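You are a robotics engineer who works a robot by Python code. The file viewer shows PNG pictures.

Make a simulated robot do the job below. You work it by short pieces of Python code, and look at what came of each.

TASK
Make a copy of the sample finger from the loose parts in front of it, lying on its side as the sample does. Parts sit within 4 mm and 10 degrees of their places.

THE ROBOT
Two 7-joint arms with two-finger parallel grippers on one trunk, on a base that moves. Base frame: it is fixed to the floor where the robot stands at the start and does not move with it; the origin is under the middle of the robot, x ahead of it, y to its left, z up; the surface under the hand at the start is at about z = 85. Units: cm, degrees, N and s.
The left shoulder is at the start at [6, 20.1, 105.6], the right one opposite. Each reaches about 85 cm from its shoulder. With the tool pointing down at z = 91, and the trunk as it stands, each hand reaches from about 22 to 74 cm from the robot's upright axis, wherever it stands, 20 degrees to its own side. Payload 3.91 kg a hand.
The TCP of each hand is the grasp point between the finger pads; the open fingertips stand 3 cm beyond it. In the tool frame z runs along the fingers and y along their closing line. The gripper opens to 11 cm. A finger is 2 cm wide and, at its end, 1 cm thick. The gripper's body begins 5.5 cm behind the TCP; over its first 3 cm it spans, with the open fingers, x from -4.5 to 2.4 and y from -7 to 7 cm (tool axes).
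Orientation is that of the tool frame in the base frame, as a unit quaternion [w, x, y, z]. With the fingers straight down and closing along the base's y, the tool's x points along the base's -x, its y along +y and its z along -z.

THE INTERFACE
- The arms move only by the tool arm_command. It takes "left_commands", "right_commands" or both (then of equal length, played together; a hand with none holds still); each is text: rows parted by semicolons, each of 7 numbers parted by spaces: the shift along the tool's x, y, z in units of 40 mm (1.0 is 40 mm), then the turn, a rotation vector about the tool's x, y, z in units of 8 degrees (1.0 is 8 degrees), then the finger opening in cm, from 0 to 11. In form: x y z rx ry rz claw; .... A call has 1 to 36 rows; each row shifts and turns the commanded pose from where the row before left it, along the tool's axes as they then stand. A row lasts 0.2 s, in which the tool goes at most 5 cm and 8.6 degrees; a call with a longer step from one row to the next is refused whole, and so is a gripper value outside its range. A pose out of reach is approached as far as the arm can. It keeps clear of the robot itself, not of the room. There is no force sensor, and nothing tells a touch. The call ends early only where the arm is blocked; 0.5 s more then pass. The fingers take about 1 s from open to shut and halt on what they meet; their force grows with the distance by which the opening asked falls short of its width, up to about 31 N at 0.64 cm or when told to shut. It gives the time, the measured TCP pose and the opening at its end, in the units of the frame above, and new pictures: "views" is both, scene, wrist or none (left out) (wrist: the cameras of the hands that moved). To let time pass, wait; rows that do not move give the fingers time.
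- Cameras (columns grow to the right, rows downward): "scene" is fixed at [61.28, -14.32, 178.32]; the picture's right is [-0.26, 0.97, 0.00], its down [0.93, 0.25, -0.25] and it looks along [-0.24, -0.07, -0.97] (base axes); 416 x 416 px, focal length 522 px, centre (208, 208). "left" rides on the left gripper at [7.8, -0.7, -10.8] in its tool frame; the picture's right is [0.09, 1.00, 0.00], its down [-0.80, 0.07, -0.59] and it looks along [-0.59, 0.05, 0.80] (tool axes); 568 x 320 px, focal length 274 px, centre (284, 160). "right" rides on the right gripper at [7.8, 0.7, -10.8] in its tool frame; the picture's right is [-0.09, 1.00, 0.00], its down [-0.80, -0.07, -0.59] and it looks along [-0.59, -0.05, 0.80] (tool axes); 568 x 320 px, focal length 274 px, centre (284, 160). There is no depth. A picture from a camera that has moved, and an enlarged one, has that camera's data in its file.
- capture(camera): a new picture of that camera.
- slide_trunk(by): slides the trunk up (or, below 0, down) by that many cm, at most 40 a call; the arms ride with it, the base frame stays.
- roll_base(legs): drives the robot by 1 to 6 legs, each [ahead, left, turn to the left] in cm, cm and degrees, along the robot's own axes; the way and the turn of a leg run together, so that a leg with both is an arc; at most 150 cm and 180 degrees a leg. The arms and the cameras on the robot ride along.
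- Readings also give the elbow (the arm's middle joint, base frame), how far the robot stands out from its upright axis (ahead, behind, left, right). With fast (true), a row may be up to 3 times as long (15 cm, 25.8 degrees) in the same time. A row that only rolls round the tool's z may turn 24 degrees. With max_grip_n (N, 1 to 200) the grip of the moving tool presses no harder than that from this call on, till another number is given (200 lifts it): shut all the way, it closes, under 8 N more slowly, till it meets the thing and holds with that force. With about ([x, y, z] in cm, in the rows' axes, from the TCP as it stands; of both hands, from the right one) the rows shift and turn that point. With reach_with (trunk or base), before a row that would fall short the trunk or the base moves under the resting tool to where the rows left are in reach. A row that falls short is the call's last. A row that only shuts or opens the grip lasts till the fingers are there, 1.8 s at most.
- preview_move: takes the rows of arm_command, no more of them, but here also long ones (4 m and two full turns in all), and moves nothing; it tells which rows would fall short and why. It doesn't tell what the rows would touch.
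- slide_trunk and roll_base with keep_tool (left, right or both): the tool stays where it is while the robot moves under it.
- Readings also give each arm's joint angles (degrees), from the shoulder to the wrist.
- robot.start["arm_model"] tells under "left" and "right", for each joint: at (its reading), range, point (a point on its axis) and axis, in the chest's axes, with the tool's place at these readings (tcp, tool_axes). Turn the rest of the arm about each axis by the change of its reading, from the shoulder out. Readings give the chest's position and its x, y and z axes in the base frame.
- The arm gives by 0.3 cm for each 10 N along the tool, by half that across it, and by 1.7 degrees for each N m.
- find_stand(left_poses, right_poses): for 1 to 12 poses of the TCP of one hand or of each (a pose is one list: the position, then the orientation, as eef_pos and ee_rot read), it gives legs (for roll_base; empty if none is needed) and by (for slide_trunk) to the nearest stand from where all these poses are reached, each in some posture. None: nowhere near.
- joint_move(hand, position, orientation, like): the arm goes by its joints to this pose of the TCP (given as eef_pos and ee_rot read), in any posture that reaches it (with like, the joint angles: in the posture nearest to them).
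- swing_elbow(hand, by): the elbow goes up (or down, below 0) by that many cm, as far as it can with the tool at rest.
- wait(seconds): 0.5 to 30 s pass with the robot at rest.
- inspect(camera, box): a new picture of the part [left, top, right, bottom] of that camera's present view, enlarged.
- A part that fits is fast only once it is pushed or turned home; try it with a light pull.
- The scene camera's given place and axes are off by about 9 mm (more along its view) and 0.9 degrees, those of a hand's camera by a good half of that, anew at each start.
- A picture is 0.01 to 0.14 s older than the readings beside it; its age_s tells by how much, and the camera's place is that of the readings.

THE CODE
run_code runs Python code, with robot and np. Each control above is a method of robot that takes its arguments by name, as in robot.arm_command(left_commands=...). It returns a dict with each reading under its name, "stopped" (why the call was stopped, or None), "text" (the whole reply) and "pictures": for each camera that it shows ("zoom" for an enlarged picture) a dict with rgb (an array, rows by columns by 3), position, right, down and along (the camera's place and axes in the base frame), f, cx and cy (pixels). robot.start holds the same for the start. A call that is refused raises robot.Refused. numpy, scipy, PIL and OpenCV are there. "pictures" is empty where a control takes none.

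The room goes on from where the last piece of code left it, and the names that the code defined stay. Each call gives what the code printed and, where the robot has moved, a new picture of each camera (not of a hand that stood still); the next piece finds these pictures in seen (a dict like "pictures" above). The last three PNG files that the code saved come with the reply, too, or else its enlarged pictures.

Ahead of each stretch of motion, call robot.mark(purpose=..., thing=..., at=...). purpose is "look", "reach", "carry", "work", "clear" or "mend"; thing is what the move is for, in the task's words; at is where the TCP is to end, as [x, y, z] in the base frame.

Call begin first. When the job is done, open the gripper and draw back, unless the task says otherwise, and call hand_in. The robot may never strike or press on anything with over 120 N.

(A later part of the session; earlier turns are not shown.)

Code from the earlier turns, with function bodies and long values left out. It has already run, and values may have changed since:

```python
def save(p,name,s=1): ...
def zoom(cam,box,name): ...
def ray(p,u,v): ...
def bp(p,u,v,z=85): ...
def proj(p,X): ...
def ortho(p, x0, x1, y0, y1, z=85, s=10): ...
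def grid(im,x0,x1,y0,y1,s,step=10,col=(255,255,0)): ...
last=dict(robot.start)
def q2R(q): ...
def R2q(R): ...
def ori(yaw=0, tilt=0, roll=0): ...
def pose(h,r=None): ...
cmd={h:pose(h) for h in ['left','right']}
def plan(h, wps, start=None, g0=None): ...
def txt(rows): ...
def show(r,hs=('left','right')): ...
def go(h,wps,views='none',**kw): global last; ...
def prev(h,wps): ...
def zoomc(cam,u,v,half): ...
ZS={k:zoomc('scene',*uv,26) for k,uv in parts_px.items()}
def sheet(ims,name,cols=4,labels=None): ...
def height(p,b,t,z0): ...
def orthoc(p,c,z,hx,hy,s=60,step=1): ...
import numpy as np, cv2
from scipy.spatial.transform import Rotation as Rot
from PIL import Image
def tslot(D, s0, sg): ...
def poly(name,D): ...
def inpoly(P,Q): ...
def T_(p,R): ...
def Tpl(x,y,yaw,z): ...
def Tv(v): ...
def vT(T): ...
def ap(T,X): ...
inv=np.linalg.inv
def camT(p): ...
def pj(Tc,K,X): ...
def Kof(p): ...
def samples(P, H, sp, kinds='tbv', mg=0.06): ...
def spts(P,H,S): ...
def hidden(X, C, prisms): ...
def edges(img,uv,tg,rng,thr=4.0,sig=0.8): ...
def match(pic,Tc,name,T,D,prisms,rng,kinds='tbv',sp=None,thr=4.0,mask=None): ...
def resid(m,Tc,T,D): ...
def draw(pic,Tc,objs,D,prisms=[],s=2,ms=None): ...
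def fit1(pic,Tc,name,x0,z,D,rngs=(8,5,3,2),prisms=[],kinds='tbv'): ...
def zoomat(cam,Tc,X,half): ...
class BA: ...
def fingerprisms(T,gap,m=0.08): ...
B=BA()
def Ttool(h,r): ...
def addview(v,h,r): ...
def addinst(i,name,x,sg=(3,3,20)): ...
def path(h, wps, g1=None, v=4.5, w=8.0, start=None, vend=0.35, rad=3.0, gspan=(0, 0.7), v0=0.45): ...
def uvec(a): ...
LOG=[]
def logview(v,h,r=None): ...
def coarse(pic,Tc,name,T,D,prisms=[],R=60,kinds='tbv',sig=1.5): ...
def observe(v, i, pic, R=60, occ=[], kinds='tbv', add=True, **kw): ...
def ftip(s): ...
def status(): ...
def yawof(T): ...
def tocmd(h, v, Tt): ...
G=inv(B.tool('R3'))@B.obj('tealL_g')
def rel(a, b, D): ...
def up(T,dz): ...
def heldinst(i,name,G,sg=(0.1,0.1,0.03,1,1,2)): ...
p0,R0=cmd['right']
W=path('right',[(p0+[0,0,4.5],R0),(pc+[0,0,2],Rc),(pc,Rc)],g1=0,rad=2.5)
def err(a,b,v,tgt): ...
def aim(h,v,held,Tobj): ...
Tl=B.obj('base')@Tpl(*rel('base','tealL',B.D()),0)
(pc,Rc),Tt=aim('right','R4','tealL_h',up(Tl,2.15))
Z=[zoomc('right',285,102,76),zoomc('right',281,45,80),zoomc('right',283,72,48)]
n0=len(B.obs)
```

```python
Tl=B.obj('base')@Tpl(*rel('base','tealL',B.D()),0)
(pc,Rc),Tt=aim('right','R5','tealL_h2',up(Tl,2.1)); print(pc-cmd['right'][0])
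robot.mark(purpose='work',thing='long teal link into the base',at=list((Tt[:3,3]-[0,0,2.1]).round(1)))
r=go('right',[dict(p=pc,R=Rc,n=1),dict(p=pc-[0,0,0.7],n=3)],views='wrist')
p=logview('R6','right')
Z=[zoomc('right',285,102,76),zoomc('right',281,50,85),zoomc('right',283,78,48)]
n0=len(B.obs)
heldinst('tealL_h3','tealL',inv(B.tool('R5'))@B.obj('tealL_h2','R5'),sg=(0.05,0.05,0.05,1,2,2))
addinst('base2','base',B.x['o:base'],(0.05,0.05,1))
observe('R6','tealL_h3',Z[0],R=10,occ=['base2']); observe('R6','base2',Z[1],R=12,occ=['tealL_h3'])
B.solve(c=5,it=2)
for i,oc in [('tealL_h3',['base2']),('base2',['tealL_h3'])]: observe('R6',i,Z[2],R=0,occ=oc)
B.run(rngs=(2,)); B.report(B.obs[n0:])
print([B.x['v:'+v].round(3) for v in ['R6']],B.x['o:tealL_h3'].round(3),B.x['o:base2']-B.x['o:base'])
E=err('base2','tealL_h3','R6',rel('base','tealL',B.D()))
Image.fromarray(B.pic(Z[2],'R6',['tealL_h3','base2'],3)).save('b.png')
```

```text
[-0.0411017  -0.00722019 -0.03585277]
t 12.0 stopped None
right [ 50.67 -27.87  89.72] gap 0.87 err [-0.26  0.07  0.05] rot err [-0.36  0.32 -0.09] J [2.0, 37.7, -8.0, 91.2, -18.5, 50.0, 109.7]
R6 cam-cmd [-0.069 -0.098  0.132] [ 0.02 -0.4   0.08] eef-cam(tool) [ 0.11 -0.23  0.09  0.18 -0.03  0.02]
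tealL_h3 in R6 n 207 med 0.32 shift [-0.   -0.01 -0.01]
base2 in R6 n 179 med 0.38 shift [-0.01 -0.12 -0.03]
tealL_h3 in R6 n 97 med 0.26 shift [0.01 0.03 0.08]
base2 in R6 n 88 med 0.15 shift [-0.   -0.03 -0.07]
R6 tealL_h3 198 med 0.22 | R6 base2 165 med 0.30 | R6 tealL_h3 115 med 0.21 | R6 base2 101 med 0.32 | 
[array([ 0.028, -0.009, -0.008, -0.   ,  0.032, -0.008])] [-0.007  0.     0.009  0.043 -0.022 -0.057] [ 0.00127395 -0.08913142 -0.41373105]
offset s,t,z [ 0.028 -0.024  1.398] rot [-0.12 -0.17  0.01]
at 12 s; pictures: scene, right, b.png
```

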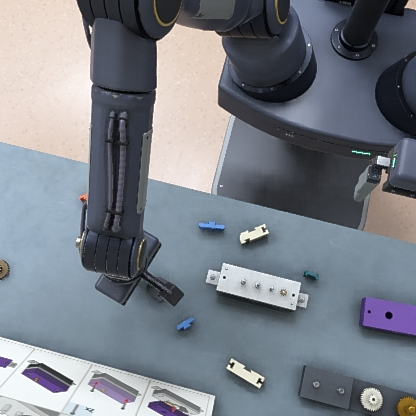

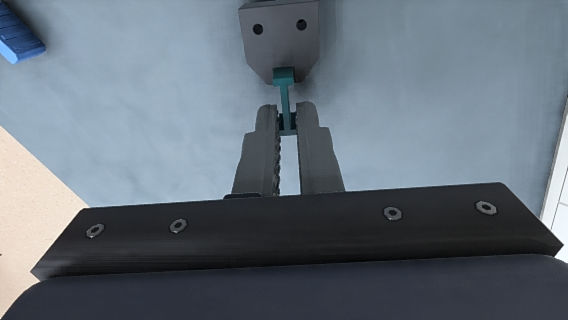

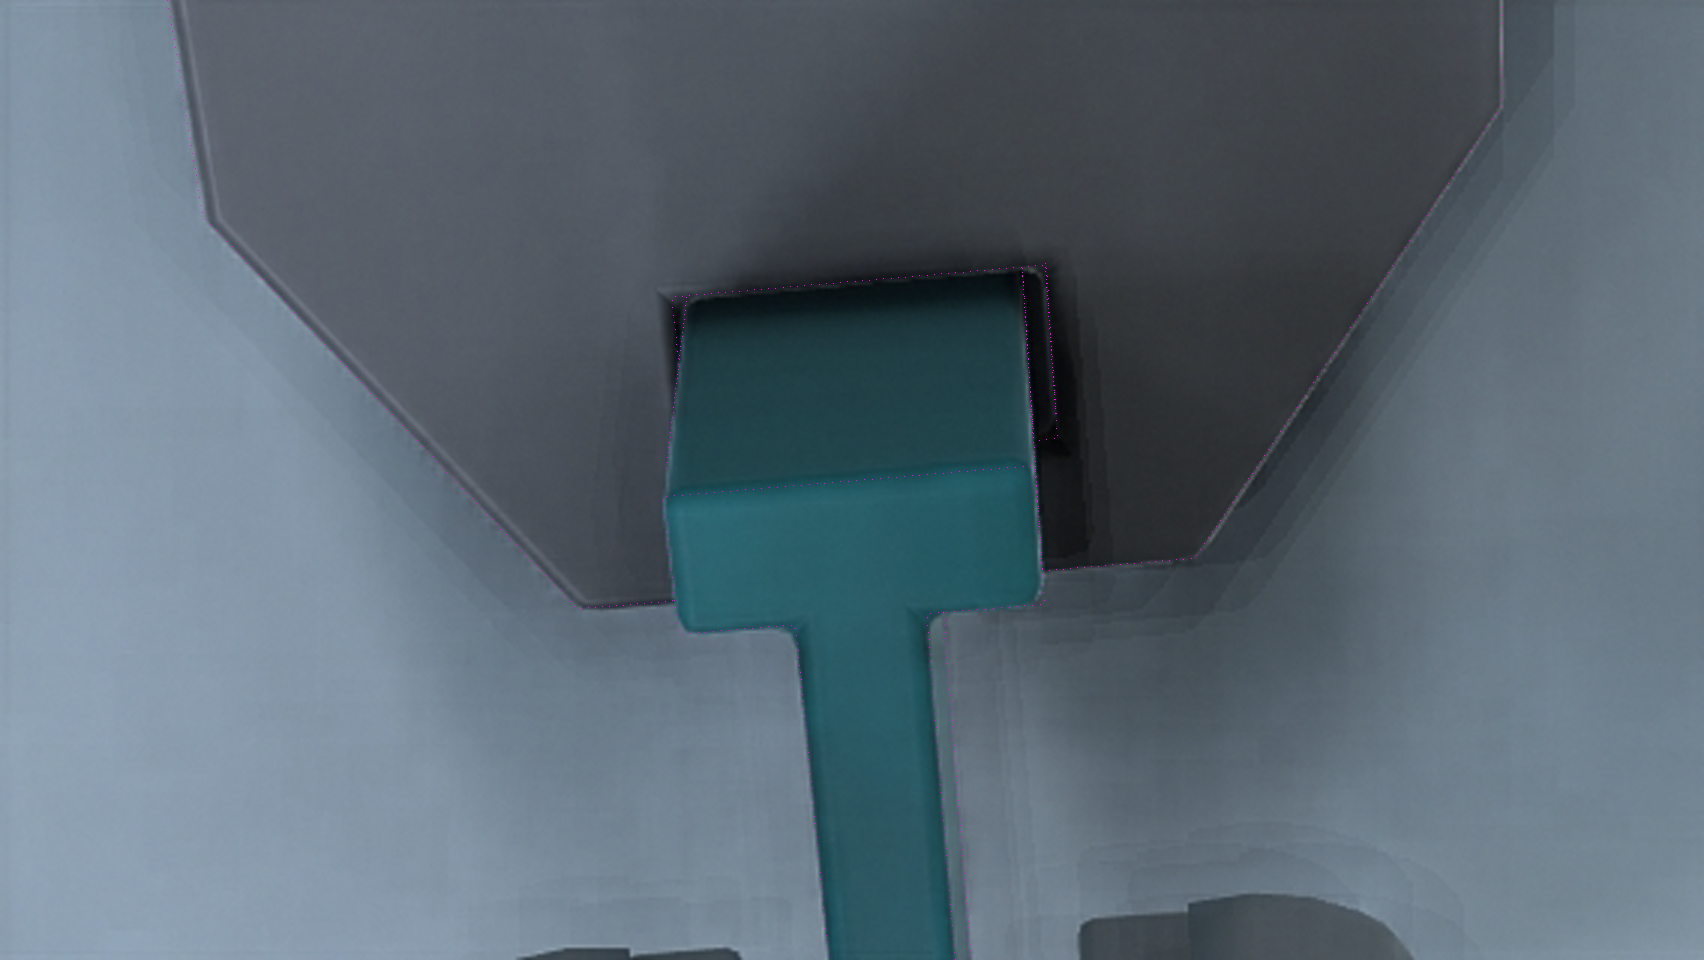

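```python
Zb=zoomc('right',40,32,56)
observe('R6','blueL',Zb,R=20)
for v in ['R4','R5']: observe(v,'blueL',[l for l in LOG if l['v']==v][0]['pic'],R=0)
B.run(rngs=(2,))
for v in ['R4','R5','R6']: print(v,B.x['v:'+v].round(3))
print(B.x['o:base2']-B.x['o:base'])
Zs=zoomc('scene',160,290,26)
sheet([ZS['base']['rgb'],Zs['rgb']],'a.png',2)
for l in LOG: print(l['v'],(l['Tc'][:3,3]-l['Tm'][:3,3]).round(3),(l['Te'][:3,3]-l['Tm'][:3,3]).round(3),np.degrees(Rot.from_matrix(l['Tc'][:3,:3]@l['Tm'][:3,:3].T).as_rotvec()).round(2),l['J'])
print(last['text'])
```

```text
blueL in R6 n 101 med 0.28 shift [ 0.04 -0.06 -0.04]
blueL in R4 n 22 med 0.15 shift [-0.01  0.   -0.01]
blueL in R5 n 18 med 0.12 shift [-0.08  0.03 -0.13]
R4 [-0.008 -0.02   0.023  0.09  -0.033 -0.033]
R5 [ 0.024  0.019  0.     0.007 -0.013  0.02 ]
R6 [ 0.026 -0.009 -0.004 -0.002  0.034 -0.017]
[ 0.00247964 -0.09079199 -0.35967403]
R2 [-0.093 -0.026  0.253] [-0.17  -0.124  0.05 ] [0.05 0.03 0.05] [25.8, 40.8, -0.5, 65.3, -19.4, 66.2, 58.2]
R3 [-0.097 -0.069  0.165] [-0.012 -0.165  0.164] [-0.13 -0.08 -0.07] [26.4, 44.2, -1.5, 68.3, -19.6, 59.4, 59.4]
R4 [-0.06   0.029  0.162] [-0.293 -0.132  0.044] [-0.34 -0.15  0.44] [0.4, 36.9, -8.6, 91.0, -19.4, 51.4, 111.7]
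R5 [-0.062  0.017  0.139] [-0.269  0.085 -0.049] [-0.25 -0.08  0.28] [1.8, 37.1, -7.9, 90.9, -18.5, 50.9, 109.7]
R6 [-0.069 -0.098  0.132] [-0.258  0.072  0.046] [-0.38  0.13 -0.08] [2.0, 37.7, -8.0, 91.2, -18.5, 50.0, 109.7]
time: 12.0
left_eef_pos: [37.24, 6.43, 117.2]
left_ee_rot: [-0.001, 0.0, 1.0, 0.0]
left_finger_gap: 11.0
left_joint angles: [-29.0, 15.2, 10.9, 88.1, -18.1, 90.3, 41.9]
left_elbow: [13.75, 27.37, 137.78]
right_eef_pos: [50.67, -27.87, 89.72]
right_ee_rot: [-0.006, 0.8, 0.601, 0.003]
right_finger_gap: 0.87
right_joint angles: [2.0, 37.7, -8.0, 91.2, -18.5, 50.0, 109.7]
right_elbow: [26.49, -29.99, 130.23]
right joints allow a turn about the tool's z of: [110.0, -310.0]
trunk travel left (down, up): [-50.0, 9.0]
robot x, y, heading: [0.17, -0.03, -0.2]
stands out: [56.8, 28.7, 34.8, 36.1]
chest position: [0.17, -0.02, 105.58]
chest axes: [[1.0, 0.0, -0.0019], [0.0, 1.0, 0.0004], [0.0019, -0.0004, 1.0]]
at 12 s; pictures: a.png
```

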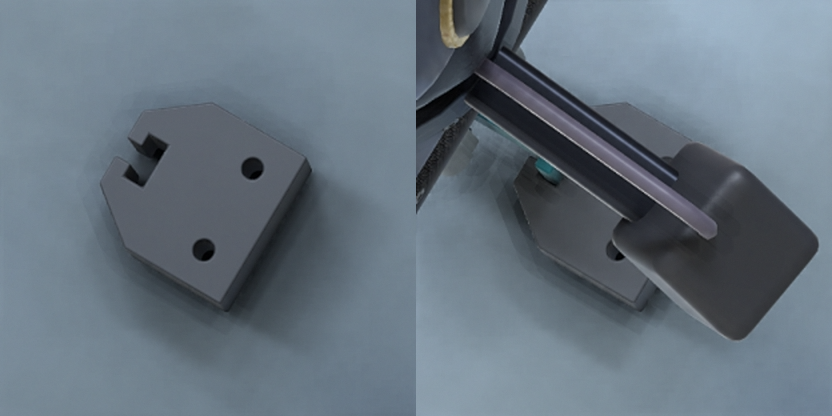

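```python
pc,Rc=cmd['right']
r=go('right',[dict(p=pc-[0,0,1.05],n=2),dict(p=pc-[0,0,1.42],n=2)],views='wrist')
p=logview('R7','right')
Z=[zoomc('right',285,102,76),zoomc('right',281,58,90),zoomc('right',283,84,48)]
n0=len(B.obs)
heldinst('tealL_h4','tealL',inv(B.tool('R6'))@B.obj('tealL_h3','R6'),sg=(0.05,0.05,0.05,1,2,2))
addinst('base3','base',B.x['o:base2'],(0.1,0.1,1))
observe('R7','tealL_h4',Z[0],R=10,occ=['base3']); observe('R7','base3',Z[1],R=12,occ=['tealL_h4'])
B.solve(c=5,it=2)
for i,oc in [('tealL_h4',['base3']),('base3',['tealL_h4'])]: observe('R7',i,Z[2],R=0,occ=oc)
B.run(B.obs[n0:],rngs=(2,),free=lambda k:k[:2] in('o:','v:')); B.report(B.obs[n0:])
print([B.x['v:'+v].round(3) for v in ['R7']],B.x['o:tealL_h4'].round(3),B.x['o:base3']-B.x['o:base2'])
E=err('base3','tealL_h4','R7',rel('base','tealL',B.D()))
save(Z[2],'b.png',2.5)
```

```text
t 13.2 stopped None
right [ 50.8  -27.84  88.44] gap 0.87 err [-0.13  0.1   0.19] rot err [-0.36  0.32 -0.09] J [2.4, 39.3, -8.3, 91.5, -18.6, 47.9, 109.7]
R7 cam-cmd [-0.026 -0.087  0.205] [-0.07 -0.36  0.04] eef-cam(tool) [ 0.15 -0.15  0.02  0.27 -0.07  0.06]
tealL_h4 in R7 n 157 med 0.50 shift [ 0.   -0.   -0.01]
base3 in R7 n 195 med 0.32 shift [ 0.03 -0.02  0.1 ]
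tealL_h4 in R7 n 86 med 0.60 shift [0.08 0.21 0.64]
base3 in R7 n 128 med 0.18 shift [ 0. -0.  0.]
R7 tealL_h4 155 med 0.43 | R7 base3 197 med 0.34 | R7 tealL_h4 87 med 0.39 | R7 base3 127 med 0.27 | 
[array([ 0.002, -0.003,  0.059,  0.017, -0.009,  0.003])] [-0.011 -0.004 -0.001 -0.25   0.079  0.128] [ 0.0284884  -0.03066657  0.45876321]
offset s,t,z [-0.015 -0.018 -0.001] rot [-0.31 -0.07 -0.3 ]
at 13 s; pictures: scene, right, b.png
```

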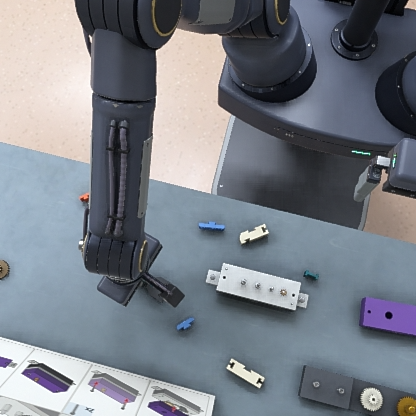

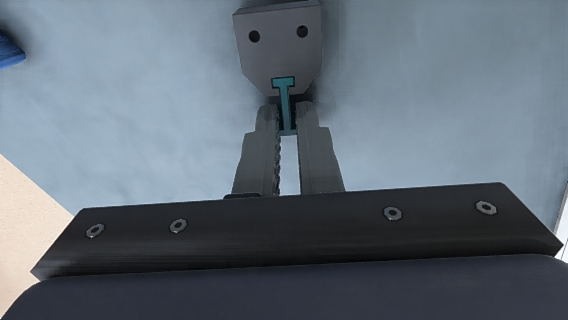

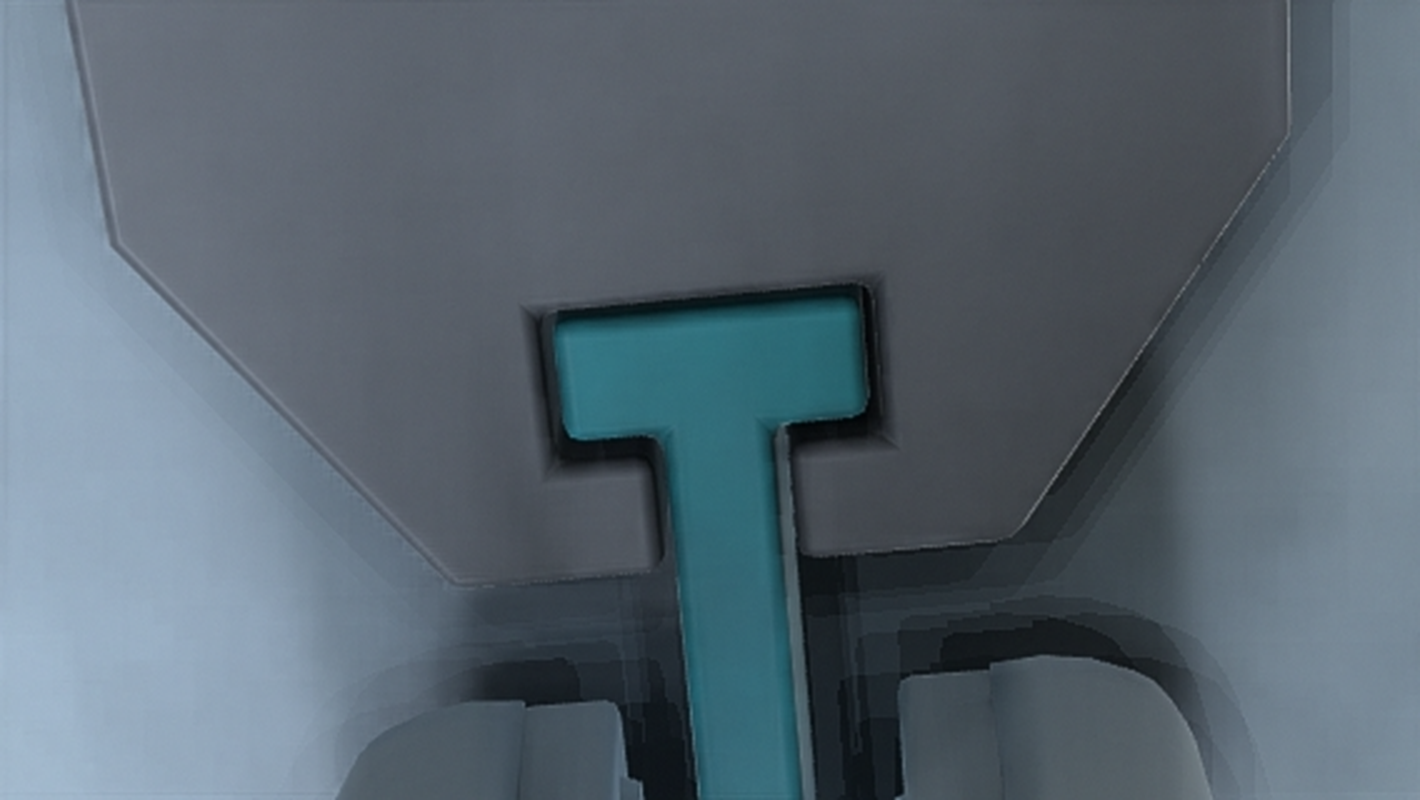

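```python
def free2cmd(Tt,off=np.array([-0.07,-0.03,0.16]),ro=np.array([-0.2,-0.03,0.1])):
    return Tt[:3,3]-off, Rot.from_rotvec(np.radians(-ro))*Rot.from_matrix(Tt[:3,:3])
B.run(rngs=(2,)); status(); TZ=B.x['tz'][0]
x=B.x['o:creamM']; print(x)
Tg=T_([x[0],x[1],TZ+3.5],ori(x[2])); pc,Rc=free2cmd(Tg); p0,R0=cmd['right']
robot.mark(purpose='clear',thing='long teal link',at=list((p0+[0,0,4.5]).round(1)))
r=go('right',[dict(g=2.4,n=1)])
W=path('right',[(p0+[0,0,5],R0),(pc+[0,0,5],Rc),(pc,Rc)],g1=3.6,rad=2.5,gspan=(0.3,1))
prev('right',W)
robot.mark(purpose='reach',thing='middle bone (long cream part)',at=list(Tg[:3,3].round(1)))
r=go('right',W,views='wrist')
p=logview('R8','right')
Z=[zoomc('right',285,115,112)]
o=observe('R8','creamM',Z[0],R=30)
Image.fromarray(B.pic(Z[0],'R8',['creamM'],2)).save('b.png')
```

```text
scene [0.789 0.666 1.179 1.407 0.583 0.928] [0.175 0.159 0.135 0.096 0.109 0.072]
right [-0.114  0.323  0.369  0.055 -0.078 -0.006] [0.023 0.032 0.037 0.101 0.076 0.056]
tz [84.972] [0.033]
fin [0.961 3.013 0.078] [0.007 0.029 0.011]
[  62.04368387   -6.4106336  -106.02909038]
t 13.9 stopped None
right [ 50.77 -27.8   88.46] gap 2.39 err [-0.16  0.14  0.21] rot err [-0.36  0.32 -0.09] J [2.4, 39.3, -8.3, 91.5, -18.6, 48.0, 109.8]
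10 every row is in reach
t 16.4 stopped None
right [62.09 -6.31 88.42] gap 3.59 err [-0.02  0.07  0.11] rot err [-0.27  0.06 -0.13] J [-16.3, 65.0, -4.6, 55.4, -16.9, 65.7, 128.2]
R8 cam-cmd [-0.043 -0.017  0.094] [-0.24 -0.31  0.11] eef-cam(tool) [ 0.09 -0.01 -0.01  0.22  0.04  0.02]
creamM in R8 n 273 med 0.29 shift [-0.12 -0.14 -0.02]
at 16 s; pictures: scene, right, b.png
```

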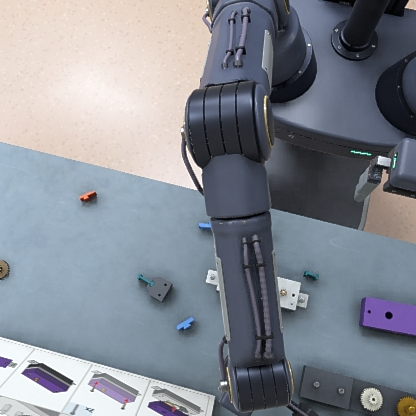

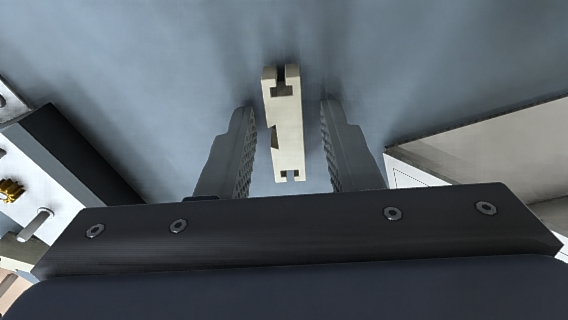

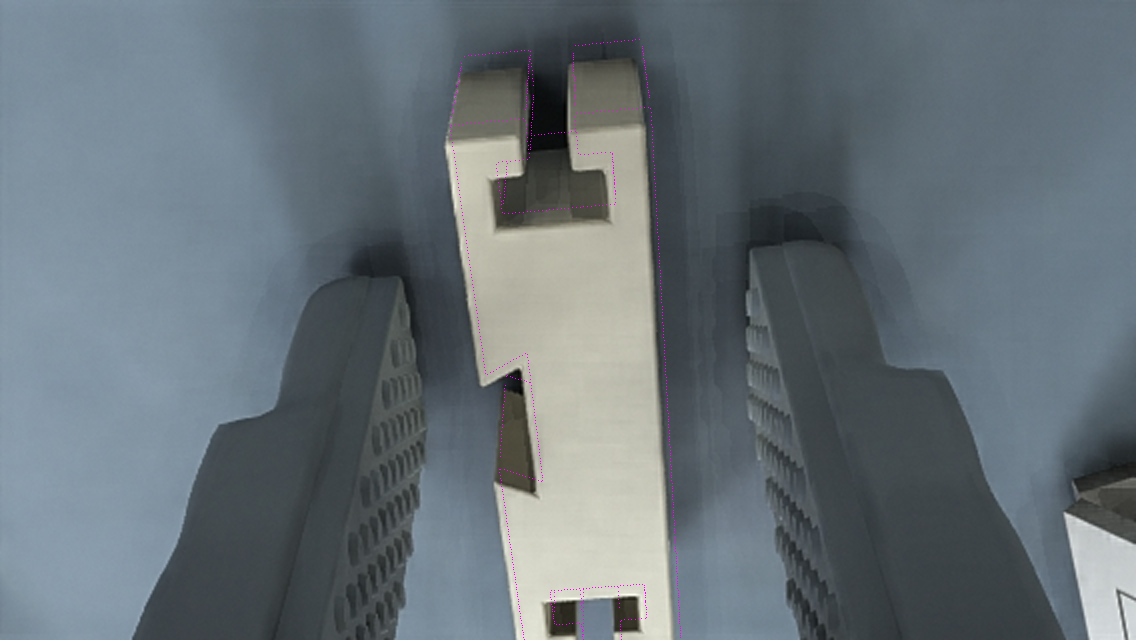

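```python
B.obs.pop()
Z=[zoomc('right',283,90,56),zoomc('right',287,155,60)]
for z in Z: observe('R8','creamM',z,R=30)
Zs=zoomc('scene',154,285,28)
addinst('base4','base',B.x['o:base3'],(0.2,0.2,3))
Tl=B.obj('tealL_h4','R7'); addinst('tealL4','tealL',[Tl[0,3],Tl[1,3],yawof(Tl)],(0.2,0.2,5))
observe('S','base4',Zs,R=8,occ=['tealL4']); observe('S','tealL4',Zs,R=8,occ=['base4'])
B.solve(c=5,it=2); B.run(rngs=(2.5,)); status()
print(B.x['o:base3'],B.x['o:base4'],B.x['o:tealL4'],B.x['v:R8'].round(3))
Image.fromarray(B.pic(Zs,'S',['base4','tealL4'],2)).save('a.png')
r=go('right',[dict(g=0,n=1)],views='wrist',max_grip_n=15)
p=logview('R9','right')
addinst('creamM_g','creamM',[B.tool('R9')[0,3],B.x['o:creamM'][1],B.x['o:creamM'][2]])
Z=[zoomc('right',283,90,56),zoomc('right',287,155,60)]
for z in Z: observe('R9','creamM_g',z,R=30)
B.solve(c=5,it=2); B.run(B.obs[-2:],rngs=(2.5,),free=lambda k:k[:2] in('o:','v:')); B.report(B.obs[-2:])
G=inv(B.tool('R9'))@B.obj('creamM_g'); print(G.round(3))
sheet([B.pic(z,'R9',['creamM_g'],2) for z in Z],'b.png',1)
```

```text
creamM in R8 n 230 med 0.39 shift [-0.12 -0.13  0.01]
creamM in R8 n 238 med 0.30 shift [-0.12 -0.15 -0.02]
base4 in S n 191 med 0.22 shift [-0.07  0.08 -0.24]
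tealL4 in S n 81 med 0.41 shift [-0.11  0.05 -0.55]
scene [0.883 0.744 1.49  1.45  0.49  0.915] [0.16  0.143 0.091 0.088 0.098 0.052]
right [-0.106  0.311  0.42   0.072 -0.092 -0.067] [0.021 0.028 0.033 0.084 0.068 0.05 ]
tz [84.992] [0.031]
fin [0.959 3.031 0.068] [0.007 0.028 0.011]
[  51.49873922  -25.99322618 -105.84105445] [  51.43807274  -25.91393555 -105.70285352] [  51.22898445  -26.57470933 -105.82989978] [ 0.043  0.031 -0.001  0.031  0.062 -0.082]
t 17.7 stopped None
right [61.88 -6.36 88.47] gap 1.77 err [-0.23  0.02  0.16] rot err [-0.22 -0.19 -0.04] J [-16.4, 64.8, -4.7, 55.7, -16.9, 65.3, 128.3]
R9 cam-cmd [-0.044  0.043  0.16 ] [-0.39 -0.15  0.08] eef-cam(tool) [-0.07 -0.18  0.    0.15 -0.01 -0.04]
creamM_g in R9 n 230 med 0.31 shift [-0.03 -0.02  0.06]
creamM_g in R9 n 173 med 0.25 shift [-0.06 -0.07 -0.05]
R9 creamM_g 228 med 0.50 | R9 creamM_g 172 med 0.41 | 
[[-1.    -0.005 -0.    -0.211]
 [-0.005  1.     0.005 -0.004]
 [ 0.     0.005 -1.     3.506]
 [ 0.     0.     0.     1.   ]]
at 18 s; pictures: scene, right, a.png, b.png
```

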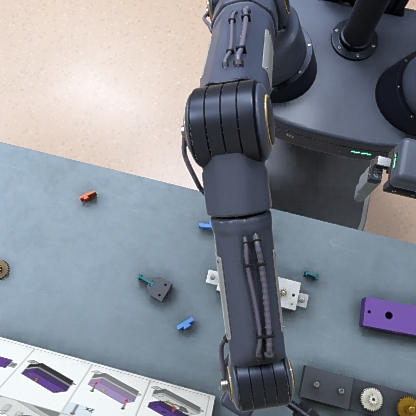

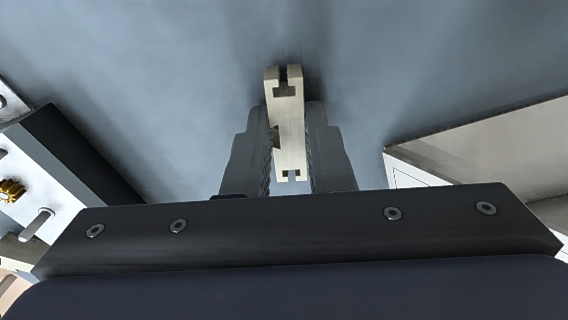

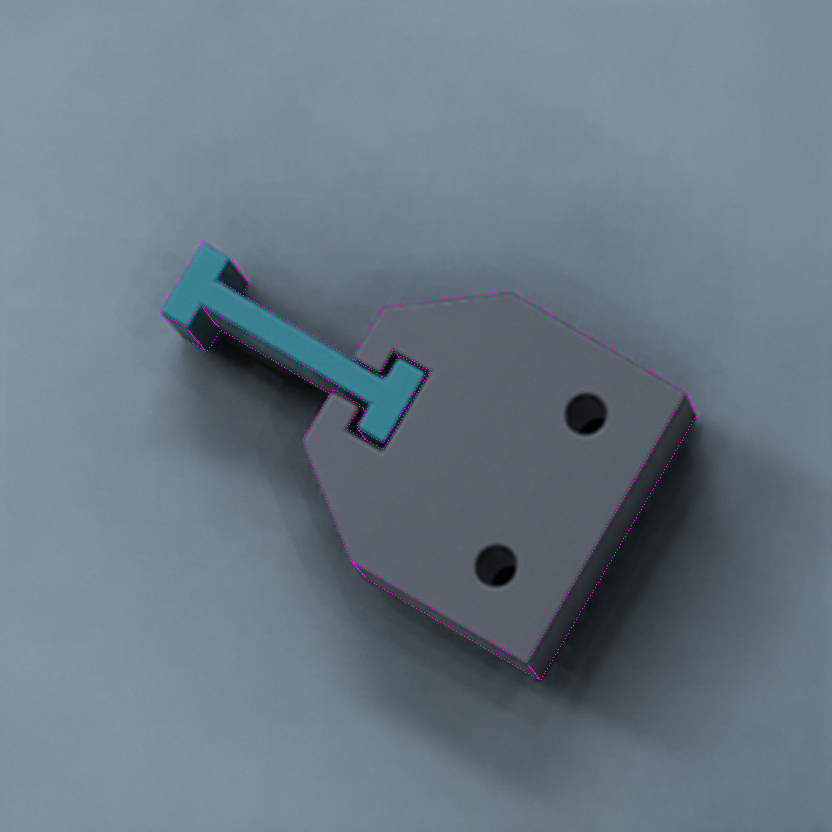

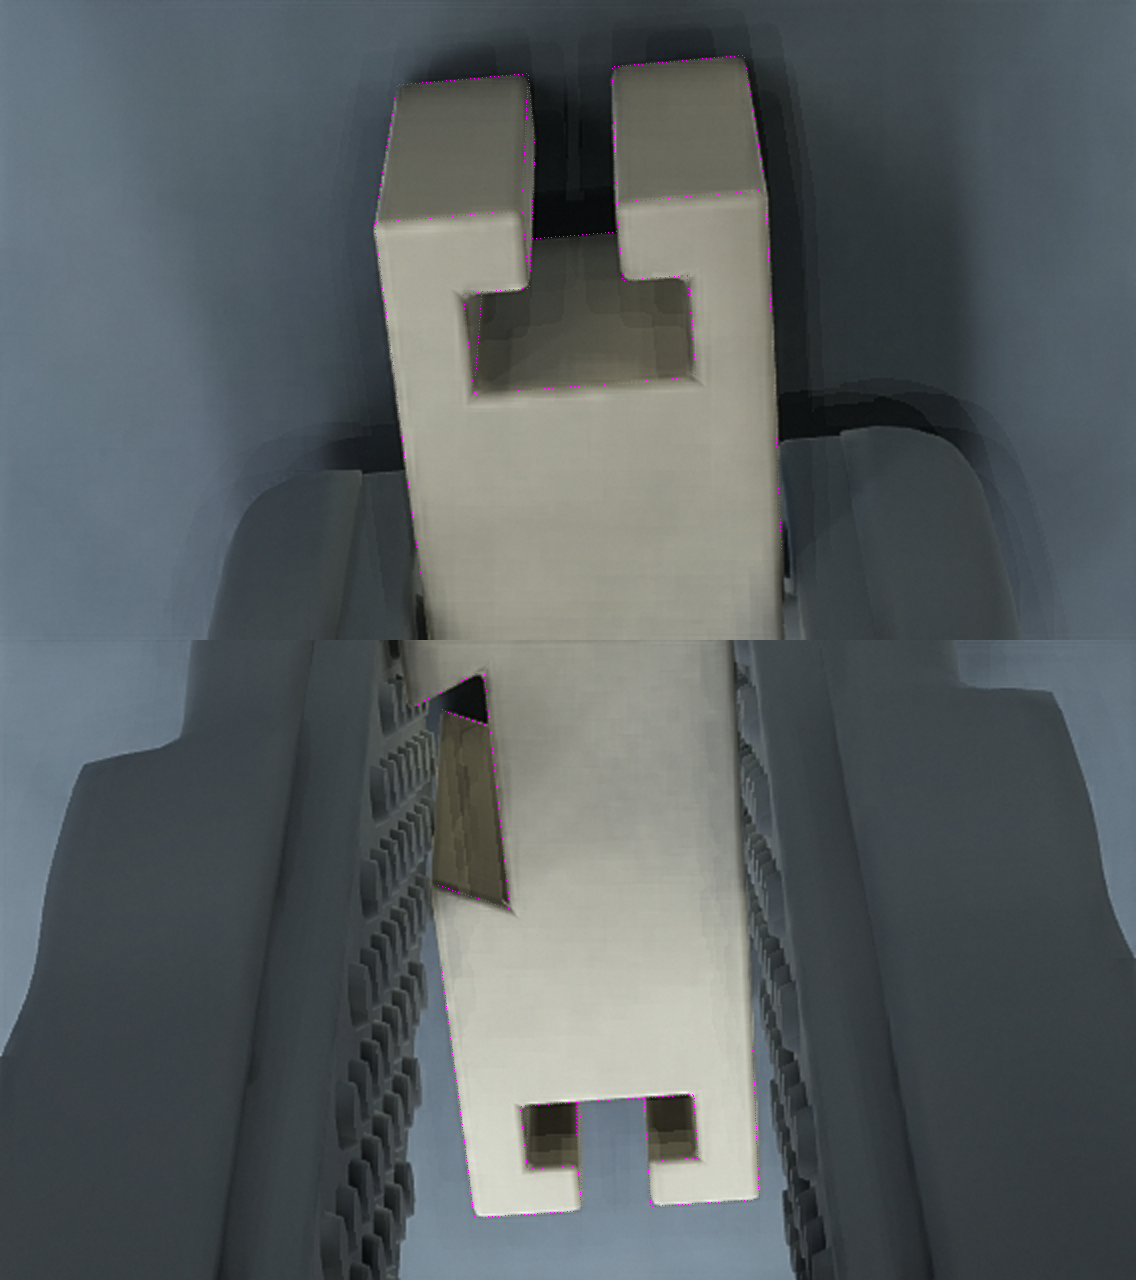

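```python
Tl=B.obj('tealL4')@Tpl(*rel('tealL','creamM',B.D()),0)
Tt=up(Tl,2.4)@inv(G); pc,Rc=free2cmd(Tt); p0,R0=cmd['right']
W=path('right',[(p0+[0,0,4.5],R0),(pc+[0,0,2.2],Rc),(pc,Rc)],g1=0,rad=2.5,vend=0.2)
prev('right',W)
robot.mark(purpose='carry',thing='middle bone (long cream part)',at=list((Tt[:3,3]-[0,0,2.4]).round(1)))
r=go('right',W,views='wrist')
p=logview('R10','right')
Z=[zoomc('right',283,90,56),zoomc('right',287,155,60),zoomc('right',280,45,76),zoomc('right',281,62,48)]
sheet([cv2.resize(z['rgb'],None,fx=1.5,fy=1.5) for z in Z],'a.png',2)
```

```text
10 every row is in reach
t 20.1 stopped None
right [ 50.08 -30.12  90.93] gap 1.77 err [-0.22 -0.12  0.22] rot err [-0.06 -0.01  0.13] J [3.4, 35.3, -8.5, 91.9, -19.2, 50.6, 107.3]
R10 cam-cmd [-0.12   0.011  0.111] [-0.13 -0.09 -0.16] eef-cam(tool) [-0.15 -0.06 -0.1   0.1   0.04  0.04]
at 20 s; pictures: scene, right, a.png
```

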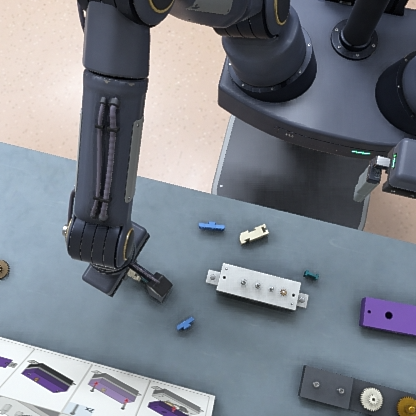

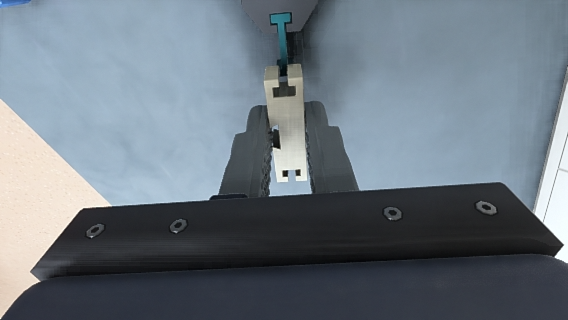

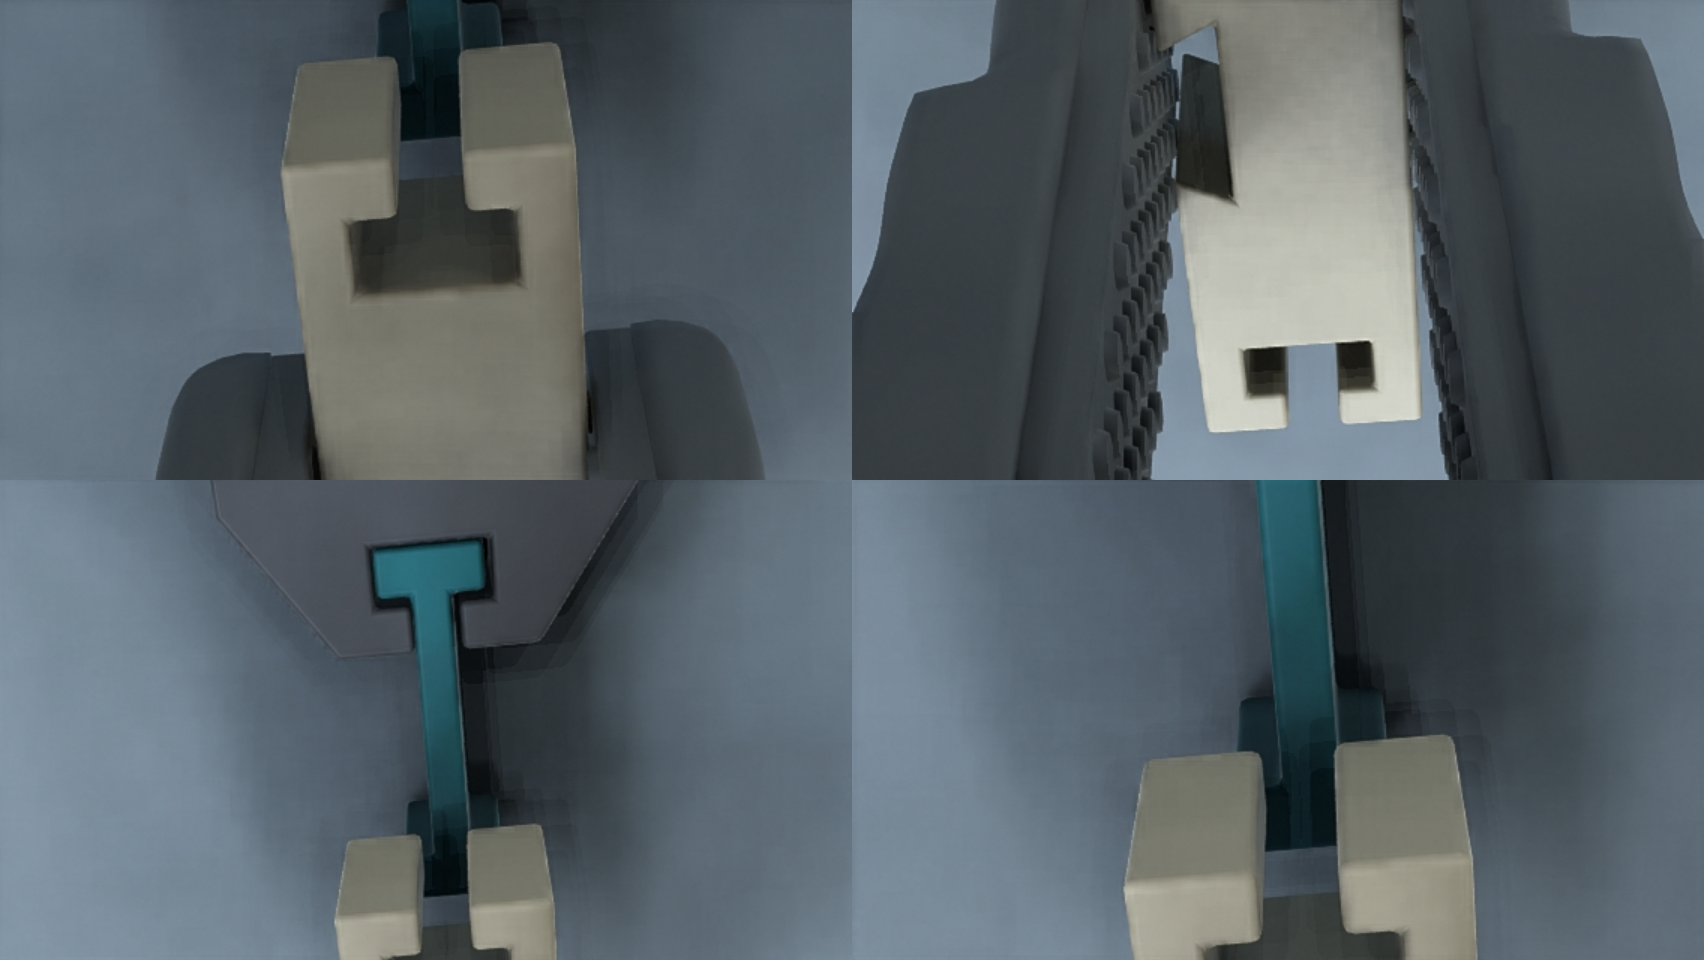

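```python
n0=len(B.obs)
heldinst('creamM_h','creamM',G,sg=(0.05,0.05,0.03,0.5,0.7,1))
observe('R10','creamM_h',Z[0],R=8); observe('R10','creamM_h',Z[1],R=8)
observe('R10','base4',Z[2],R=20,occ=['tealL4']); observe('R10','tealL4',Z[2],R=20,occ=['base4','creamM_h'])
B.solve(c=5,it=2)
observe('R10','tealL4',Z[3],R=0,occ=['base4','creamM_h']); observe('R10','creamM_h',Z[3],R=0)
B.run(rngs=(2.5,2)); B.report(B.obs[n0:]); status()
print(B.x['v:R10'].round(3),B.x['o:creamM_h'].round(3),B.x['o:tealL4'])
E=err('tealL4','creamM_h','R10',rel('tealL','creamM',B.D())); print('at the slot',ap(E,[-2.47,0,0])-[-2.47,0,0])
print({k:float(round(v,3)) for k,v in B.D().items()})
sheet([B.pic(z,'R10',['creamM_h','tealL4','base4'],2) for z in Z[2:]],'b.png',1)
```

```text
creamM_h in R10 n 229 med 0.36 shift [0.02 0.01 0.05]
creamM_h in R10 n 174 med 0.27 shift [-0.02 -0.05 -0.07]
base4 in R10 n 106 med 0.21 shift [ 0.03  0.04 -0.15]
tealL4 in R10 n 132 med 0.47 shift [ 0.01  0.03 -0.18]
tealL4 in R10 n 110 med 0.27 shift [-0.02 -0.02 -0.11]
creamM_h in R10 n 144 med 0.50 shift [0.02 0.01 0.04]
R10 creamM_h 226 med 0.36 | R10 creamM_h 167 med 0.28 | R10 base4 113 med 0.65 | R10 tealL4 145 med 0.51 | R10 tealL4 108 med 0.74 | R10 creamM_h 143 med 0.40 | 
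scene [0.948 0.764 1.543 1.45  0.452 0.929] [0.161 0.146 0.089 0.09  0.099 0.052]
right [-0.118  0.297  0.44   0.046 -0.052 -0.054] [0.019 0.025 0.027 0.077 0.063 0.049]
tz [84.968] [0.024]
fin [0.958 3.04  0.064] [0.007 0.026 0.01 ]
[-0.05  -0.01  -0.04  -0.076 -0.024 -0.056] [-0.001  0.001  0.01  -0.01   0.01   0.056] [  51.22960259  -26.56231031 -106.20258545]
offset s,t,z [ 0.039 -0.04   2.402] rot [0.11 0.08 0.39]
at the slot [ 0.03871433 -0.05709292  2.40556401]
{'H': 1.96, 'wn': 0.214, 'lp': 0.373, 'ws': 0.525, 'dp': 0.868, 'hw': 0.476, 'ht': 0.367, 'wb': 0.172, 'LL': 3.038, 'LS': 2.239, 'bw': 0.892, 'LM': 6.17, 'LT': 5.188, 'dm': 0.559, 'db': 0.772, 'dd': 0.433, 'BL': 3.56, 'BW': 1.787, 'Bc': 1.195, 'Bf': 0.891, 'Tp': 2.594, 'Tn': 3.994, 'nm': 0.349, 'nb': 0.578, 'nd': 0.439, 'Tc1': 0.752, 'Tc2': 0.873, 'PL': 4.585, 'PS': 3.179, 'pt': 0.615, 'pc': 0.194, 'pm': 0.459, 'pb': 0.675, 'pd': 0.43, 'N0': 1.094, 'N1': 1.286, 'N2': 1.991, 'Nt': 0.376, 'Ne': 0.08, 'qm': 0.292, 'qb': 0.493, 'qd': 0.434}
at 20 s; pictures: b.png
```

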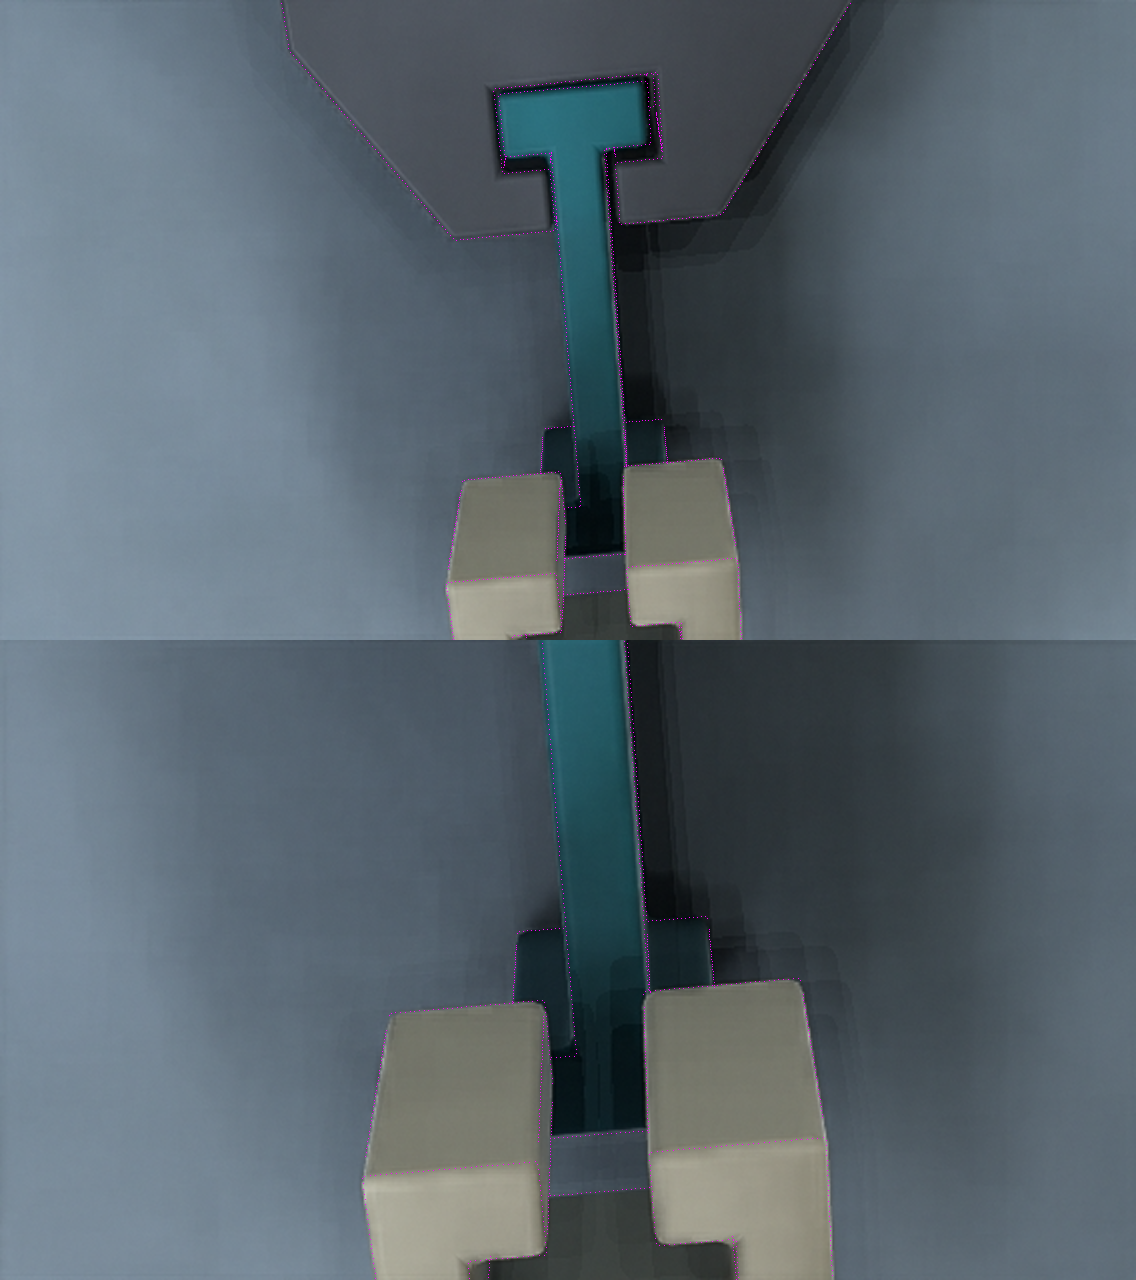

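```python
loc=lambda k:k[:2] in('o:','v:')
Tl=B.obj('tealL4')@Tpl(*rel('tealL','creamM',B.D()),0)
(pc,Rc),Tt=aim('right','R10','creamM_h',up(Tl,2.1)); print(pc-cmd['right'][0])
r=go('right',[dict(p=pc,R=Rc,n=2)],views='wrist')
p=logview('R11','right')
Z=[zoomc('right',283,90,56),zoomc('right',287,155,60),zoomc('right',280,45,76),zoomc('right',281,62,48)]
n0=len(B.obs)
observe('R11','creamM_h',Z[0],R=0); observe('R11','creamM_h',Z[1],R=0)
addinst('base5','base',B.x['o:base4'],(0.05,0.05,1)); addinst('tealL5','tealL',B.x['o:tealL4'],(0.05,0.05,1))
observe('R11','base5',Z[2],R=12,occ=['tealL5']); observe('R11','tealL5',Z[2],R=12,occ=['base5','creamM_h'])
B.solve(B.obs[n0:],loc,c=5,it=2)
observe('R11','tealL5',Z[3],R=0,occ=['base5','creamM_h']); observe('R11','creamM_h',Z[3],R=0)
B.run(B.obs[n0:],rngs=(2.5,2),free=loc); B.report(B.obs[n0:])
print(B.x['v:R11'].round(3),B.x['o:creamM_h'].round(3),B.x['o:tealL5']-B.x['o:tealL4'])
E=err('tealL5','creamM_h','R11',rel('tealL','creamM',B.D())); print('at the slot',ap(E,[-2.47,0,0])-[-2.47,0,0])
Image.fromarray(B.pic(Z[3],'R11',['creamM_h','tealL5','base5'],3)).save('b.png')
```

```text
[ 0.05889536  0.02847995 -0.30231113]
t 20.7 stopped None
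right [ 50.14 -29.87  90.37] gap 1.77 err [-0.22  0.1  -0.04] rot err [-0.01 -0.15 -0.05] J [3.3, 35.9, -8.7, 91.8, -19.1, 50.3, 107.9]
R11 cam-cmd [-0.186  0.147  0.063] [-0.33 -0.01 -0.14] eef-cam(tool) [-0.05 -0.02  0.11  0.19  0.04  0.2 ]
creamM_h in R11 n 229 med 0.31 shift [0.01 0.01 0.04]
creamM_h in R11 n 173 med 0.26 shift [-0.02 -0.04 -0.06]
base5 in R11 n 111 med 0.47 shift [-0.12  0.07 -0.15]
tealL5 in R11 n 139 med 0.73 shift [-0.06  0.16  0.51]
tealL5 in R11 n 95 med 0.38 shift [0.11 0.27 1.18]
creamM_h in R11 n 144 med 0.41 shift [0.02 0.   0.03]
R11 creamM_h 225 med 0.35 | R11 creamM_h 165 med 0.28 | R11 base5 126 med 0.62 | R11 tealL5 134 med 0.77 | R11 tealL5 103 med 0.98 | R11 creamM_h 143 med 0.35 | 
[-0.023  0.047 -0.02  -0.079 -0.017  0.026] [-0.002  0.003  0.011  0.027  0.022  0.06 ] [-0.04793019  0.04331736 -0.43623294]
offset s,t,z [-0.119  0.055  2.033] rot [0.24 0.1  0.34]
at the slot [-0.11914221  0.04029807  2.03711284]
at 21 s; pictures: scene, right, b.png
```

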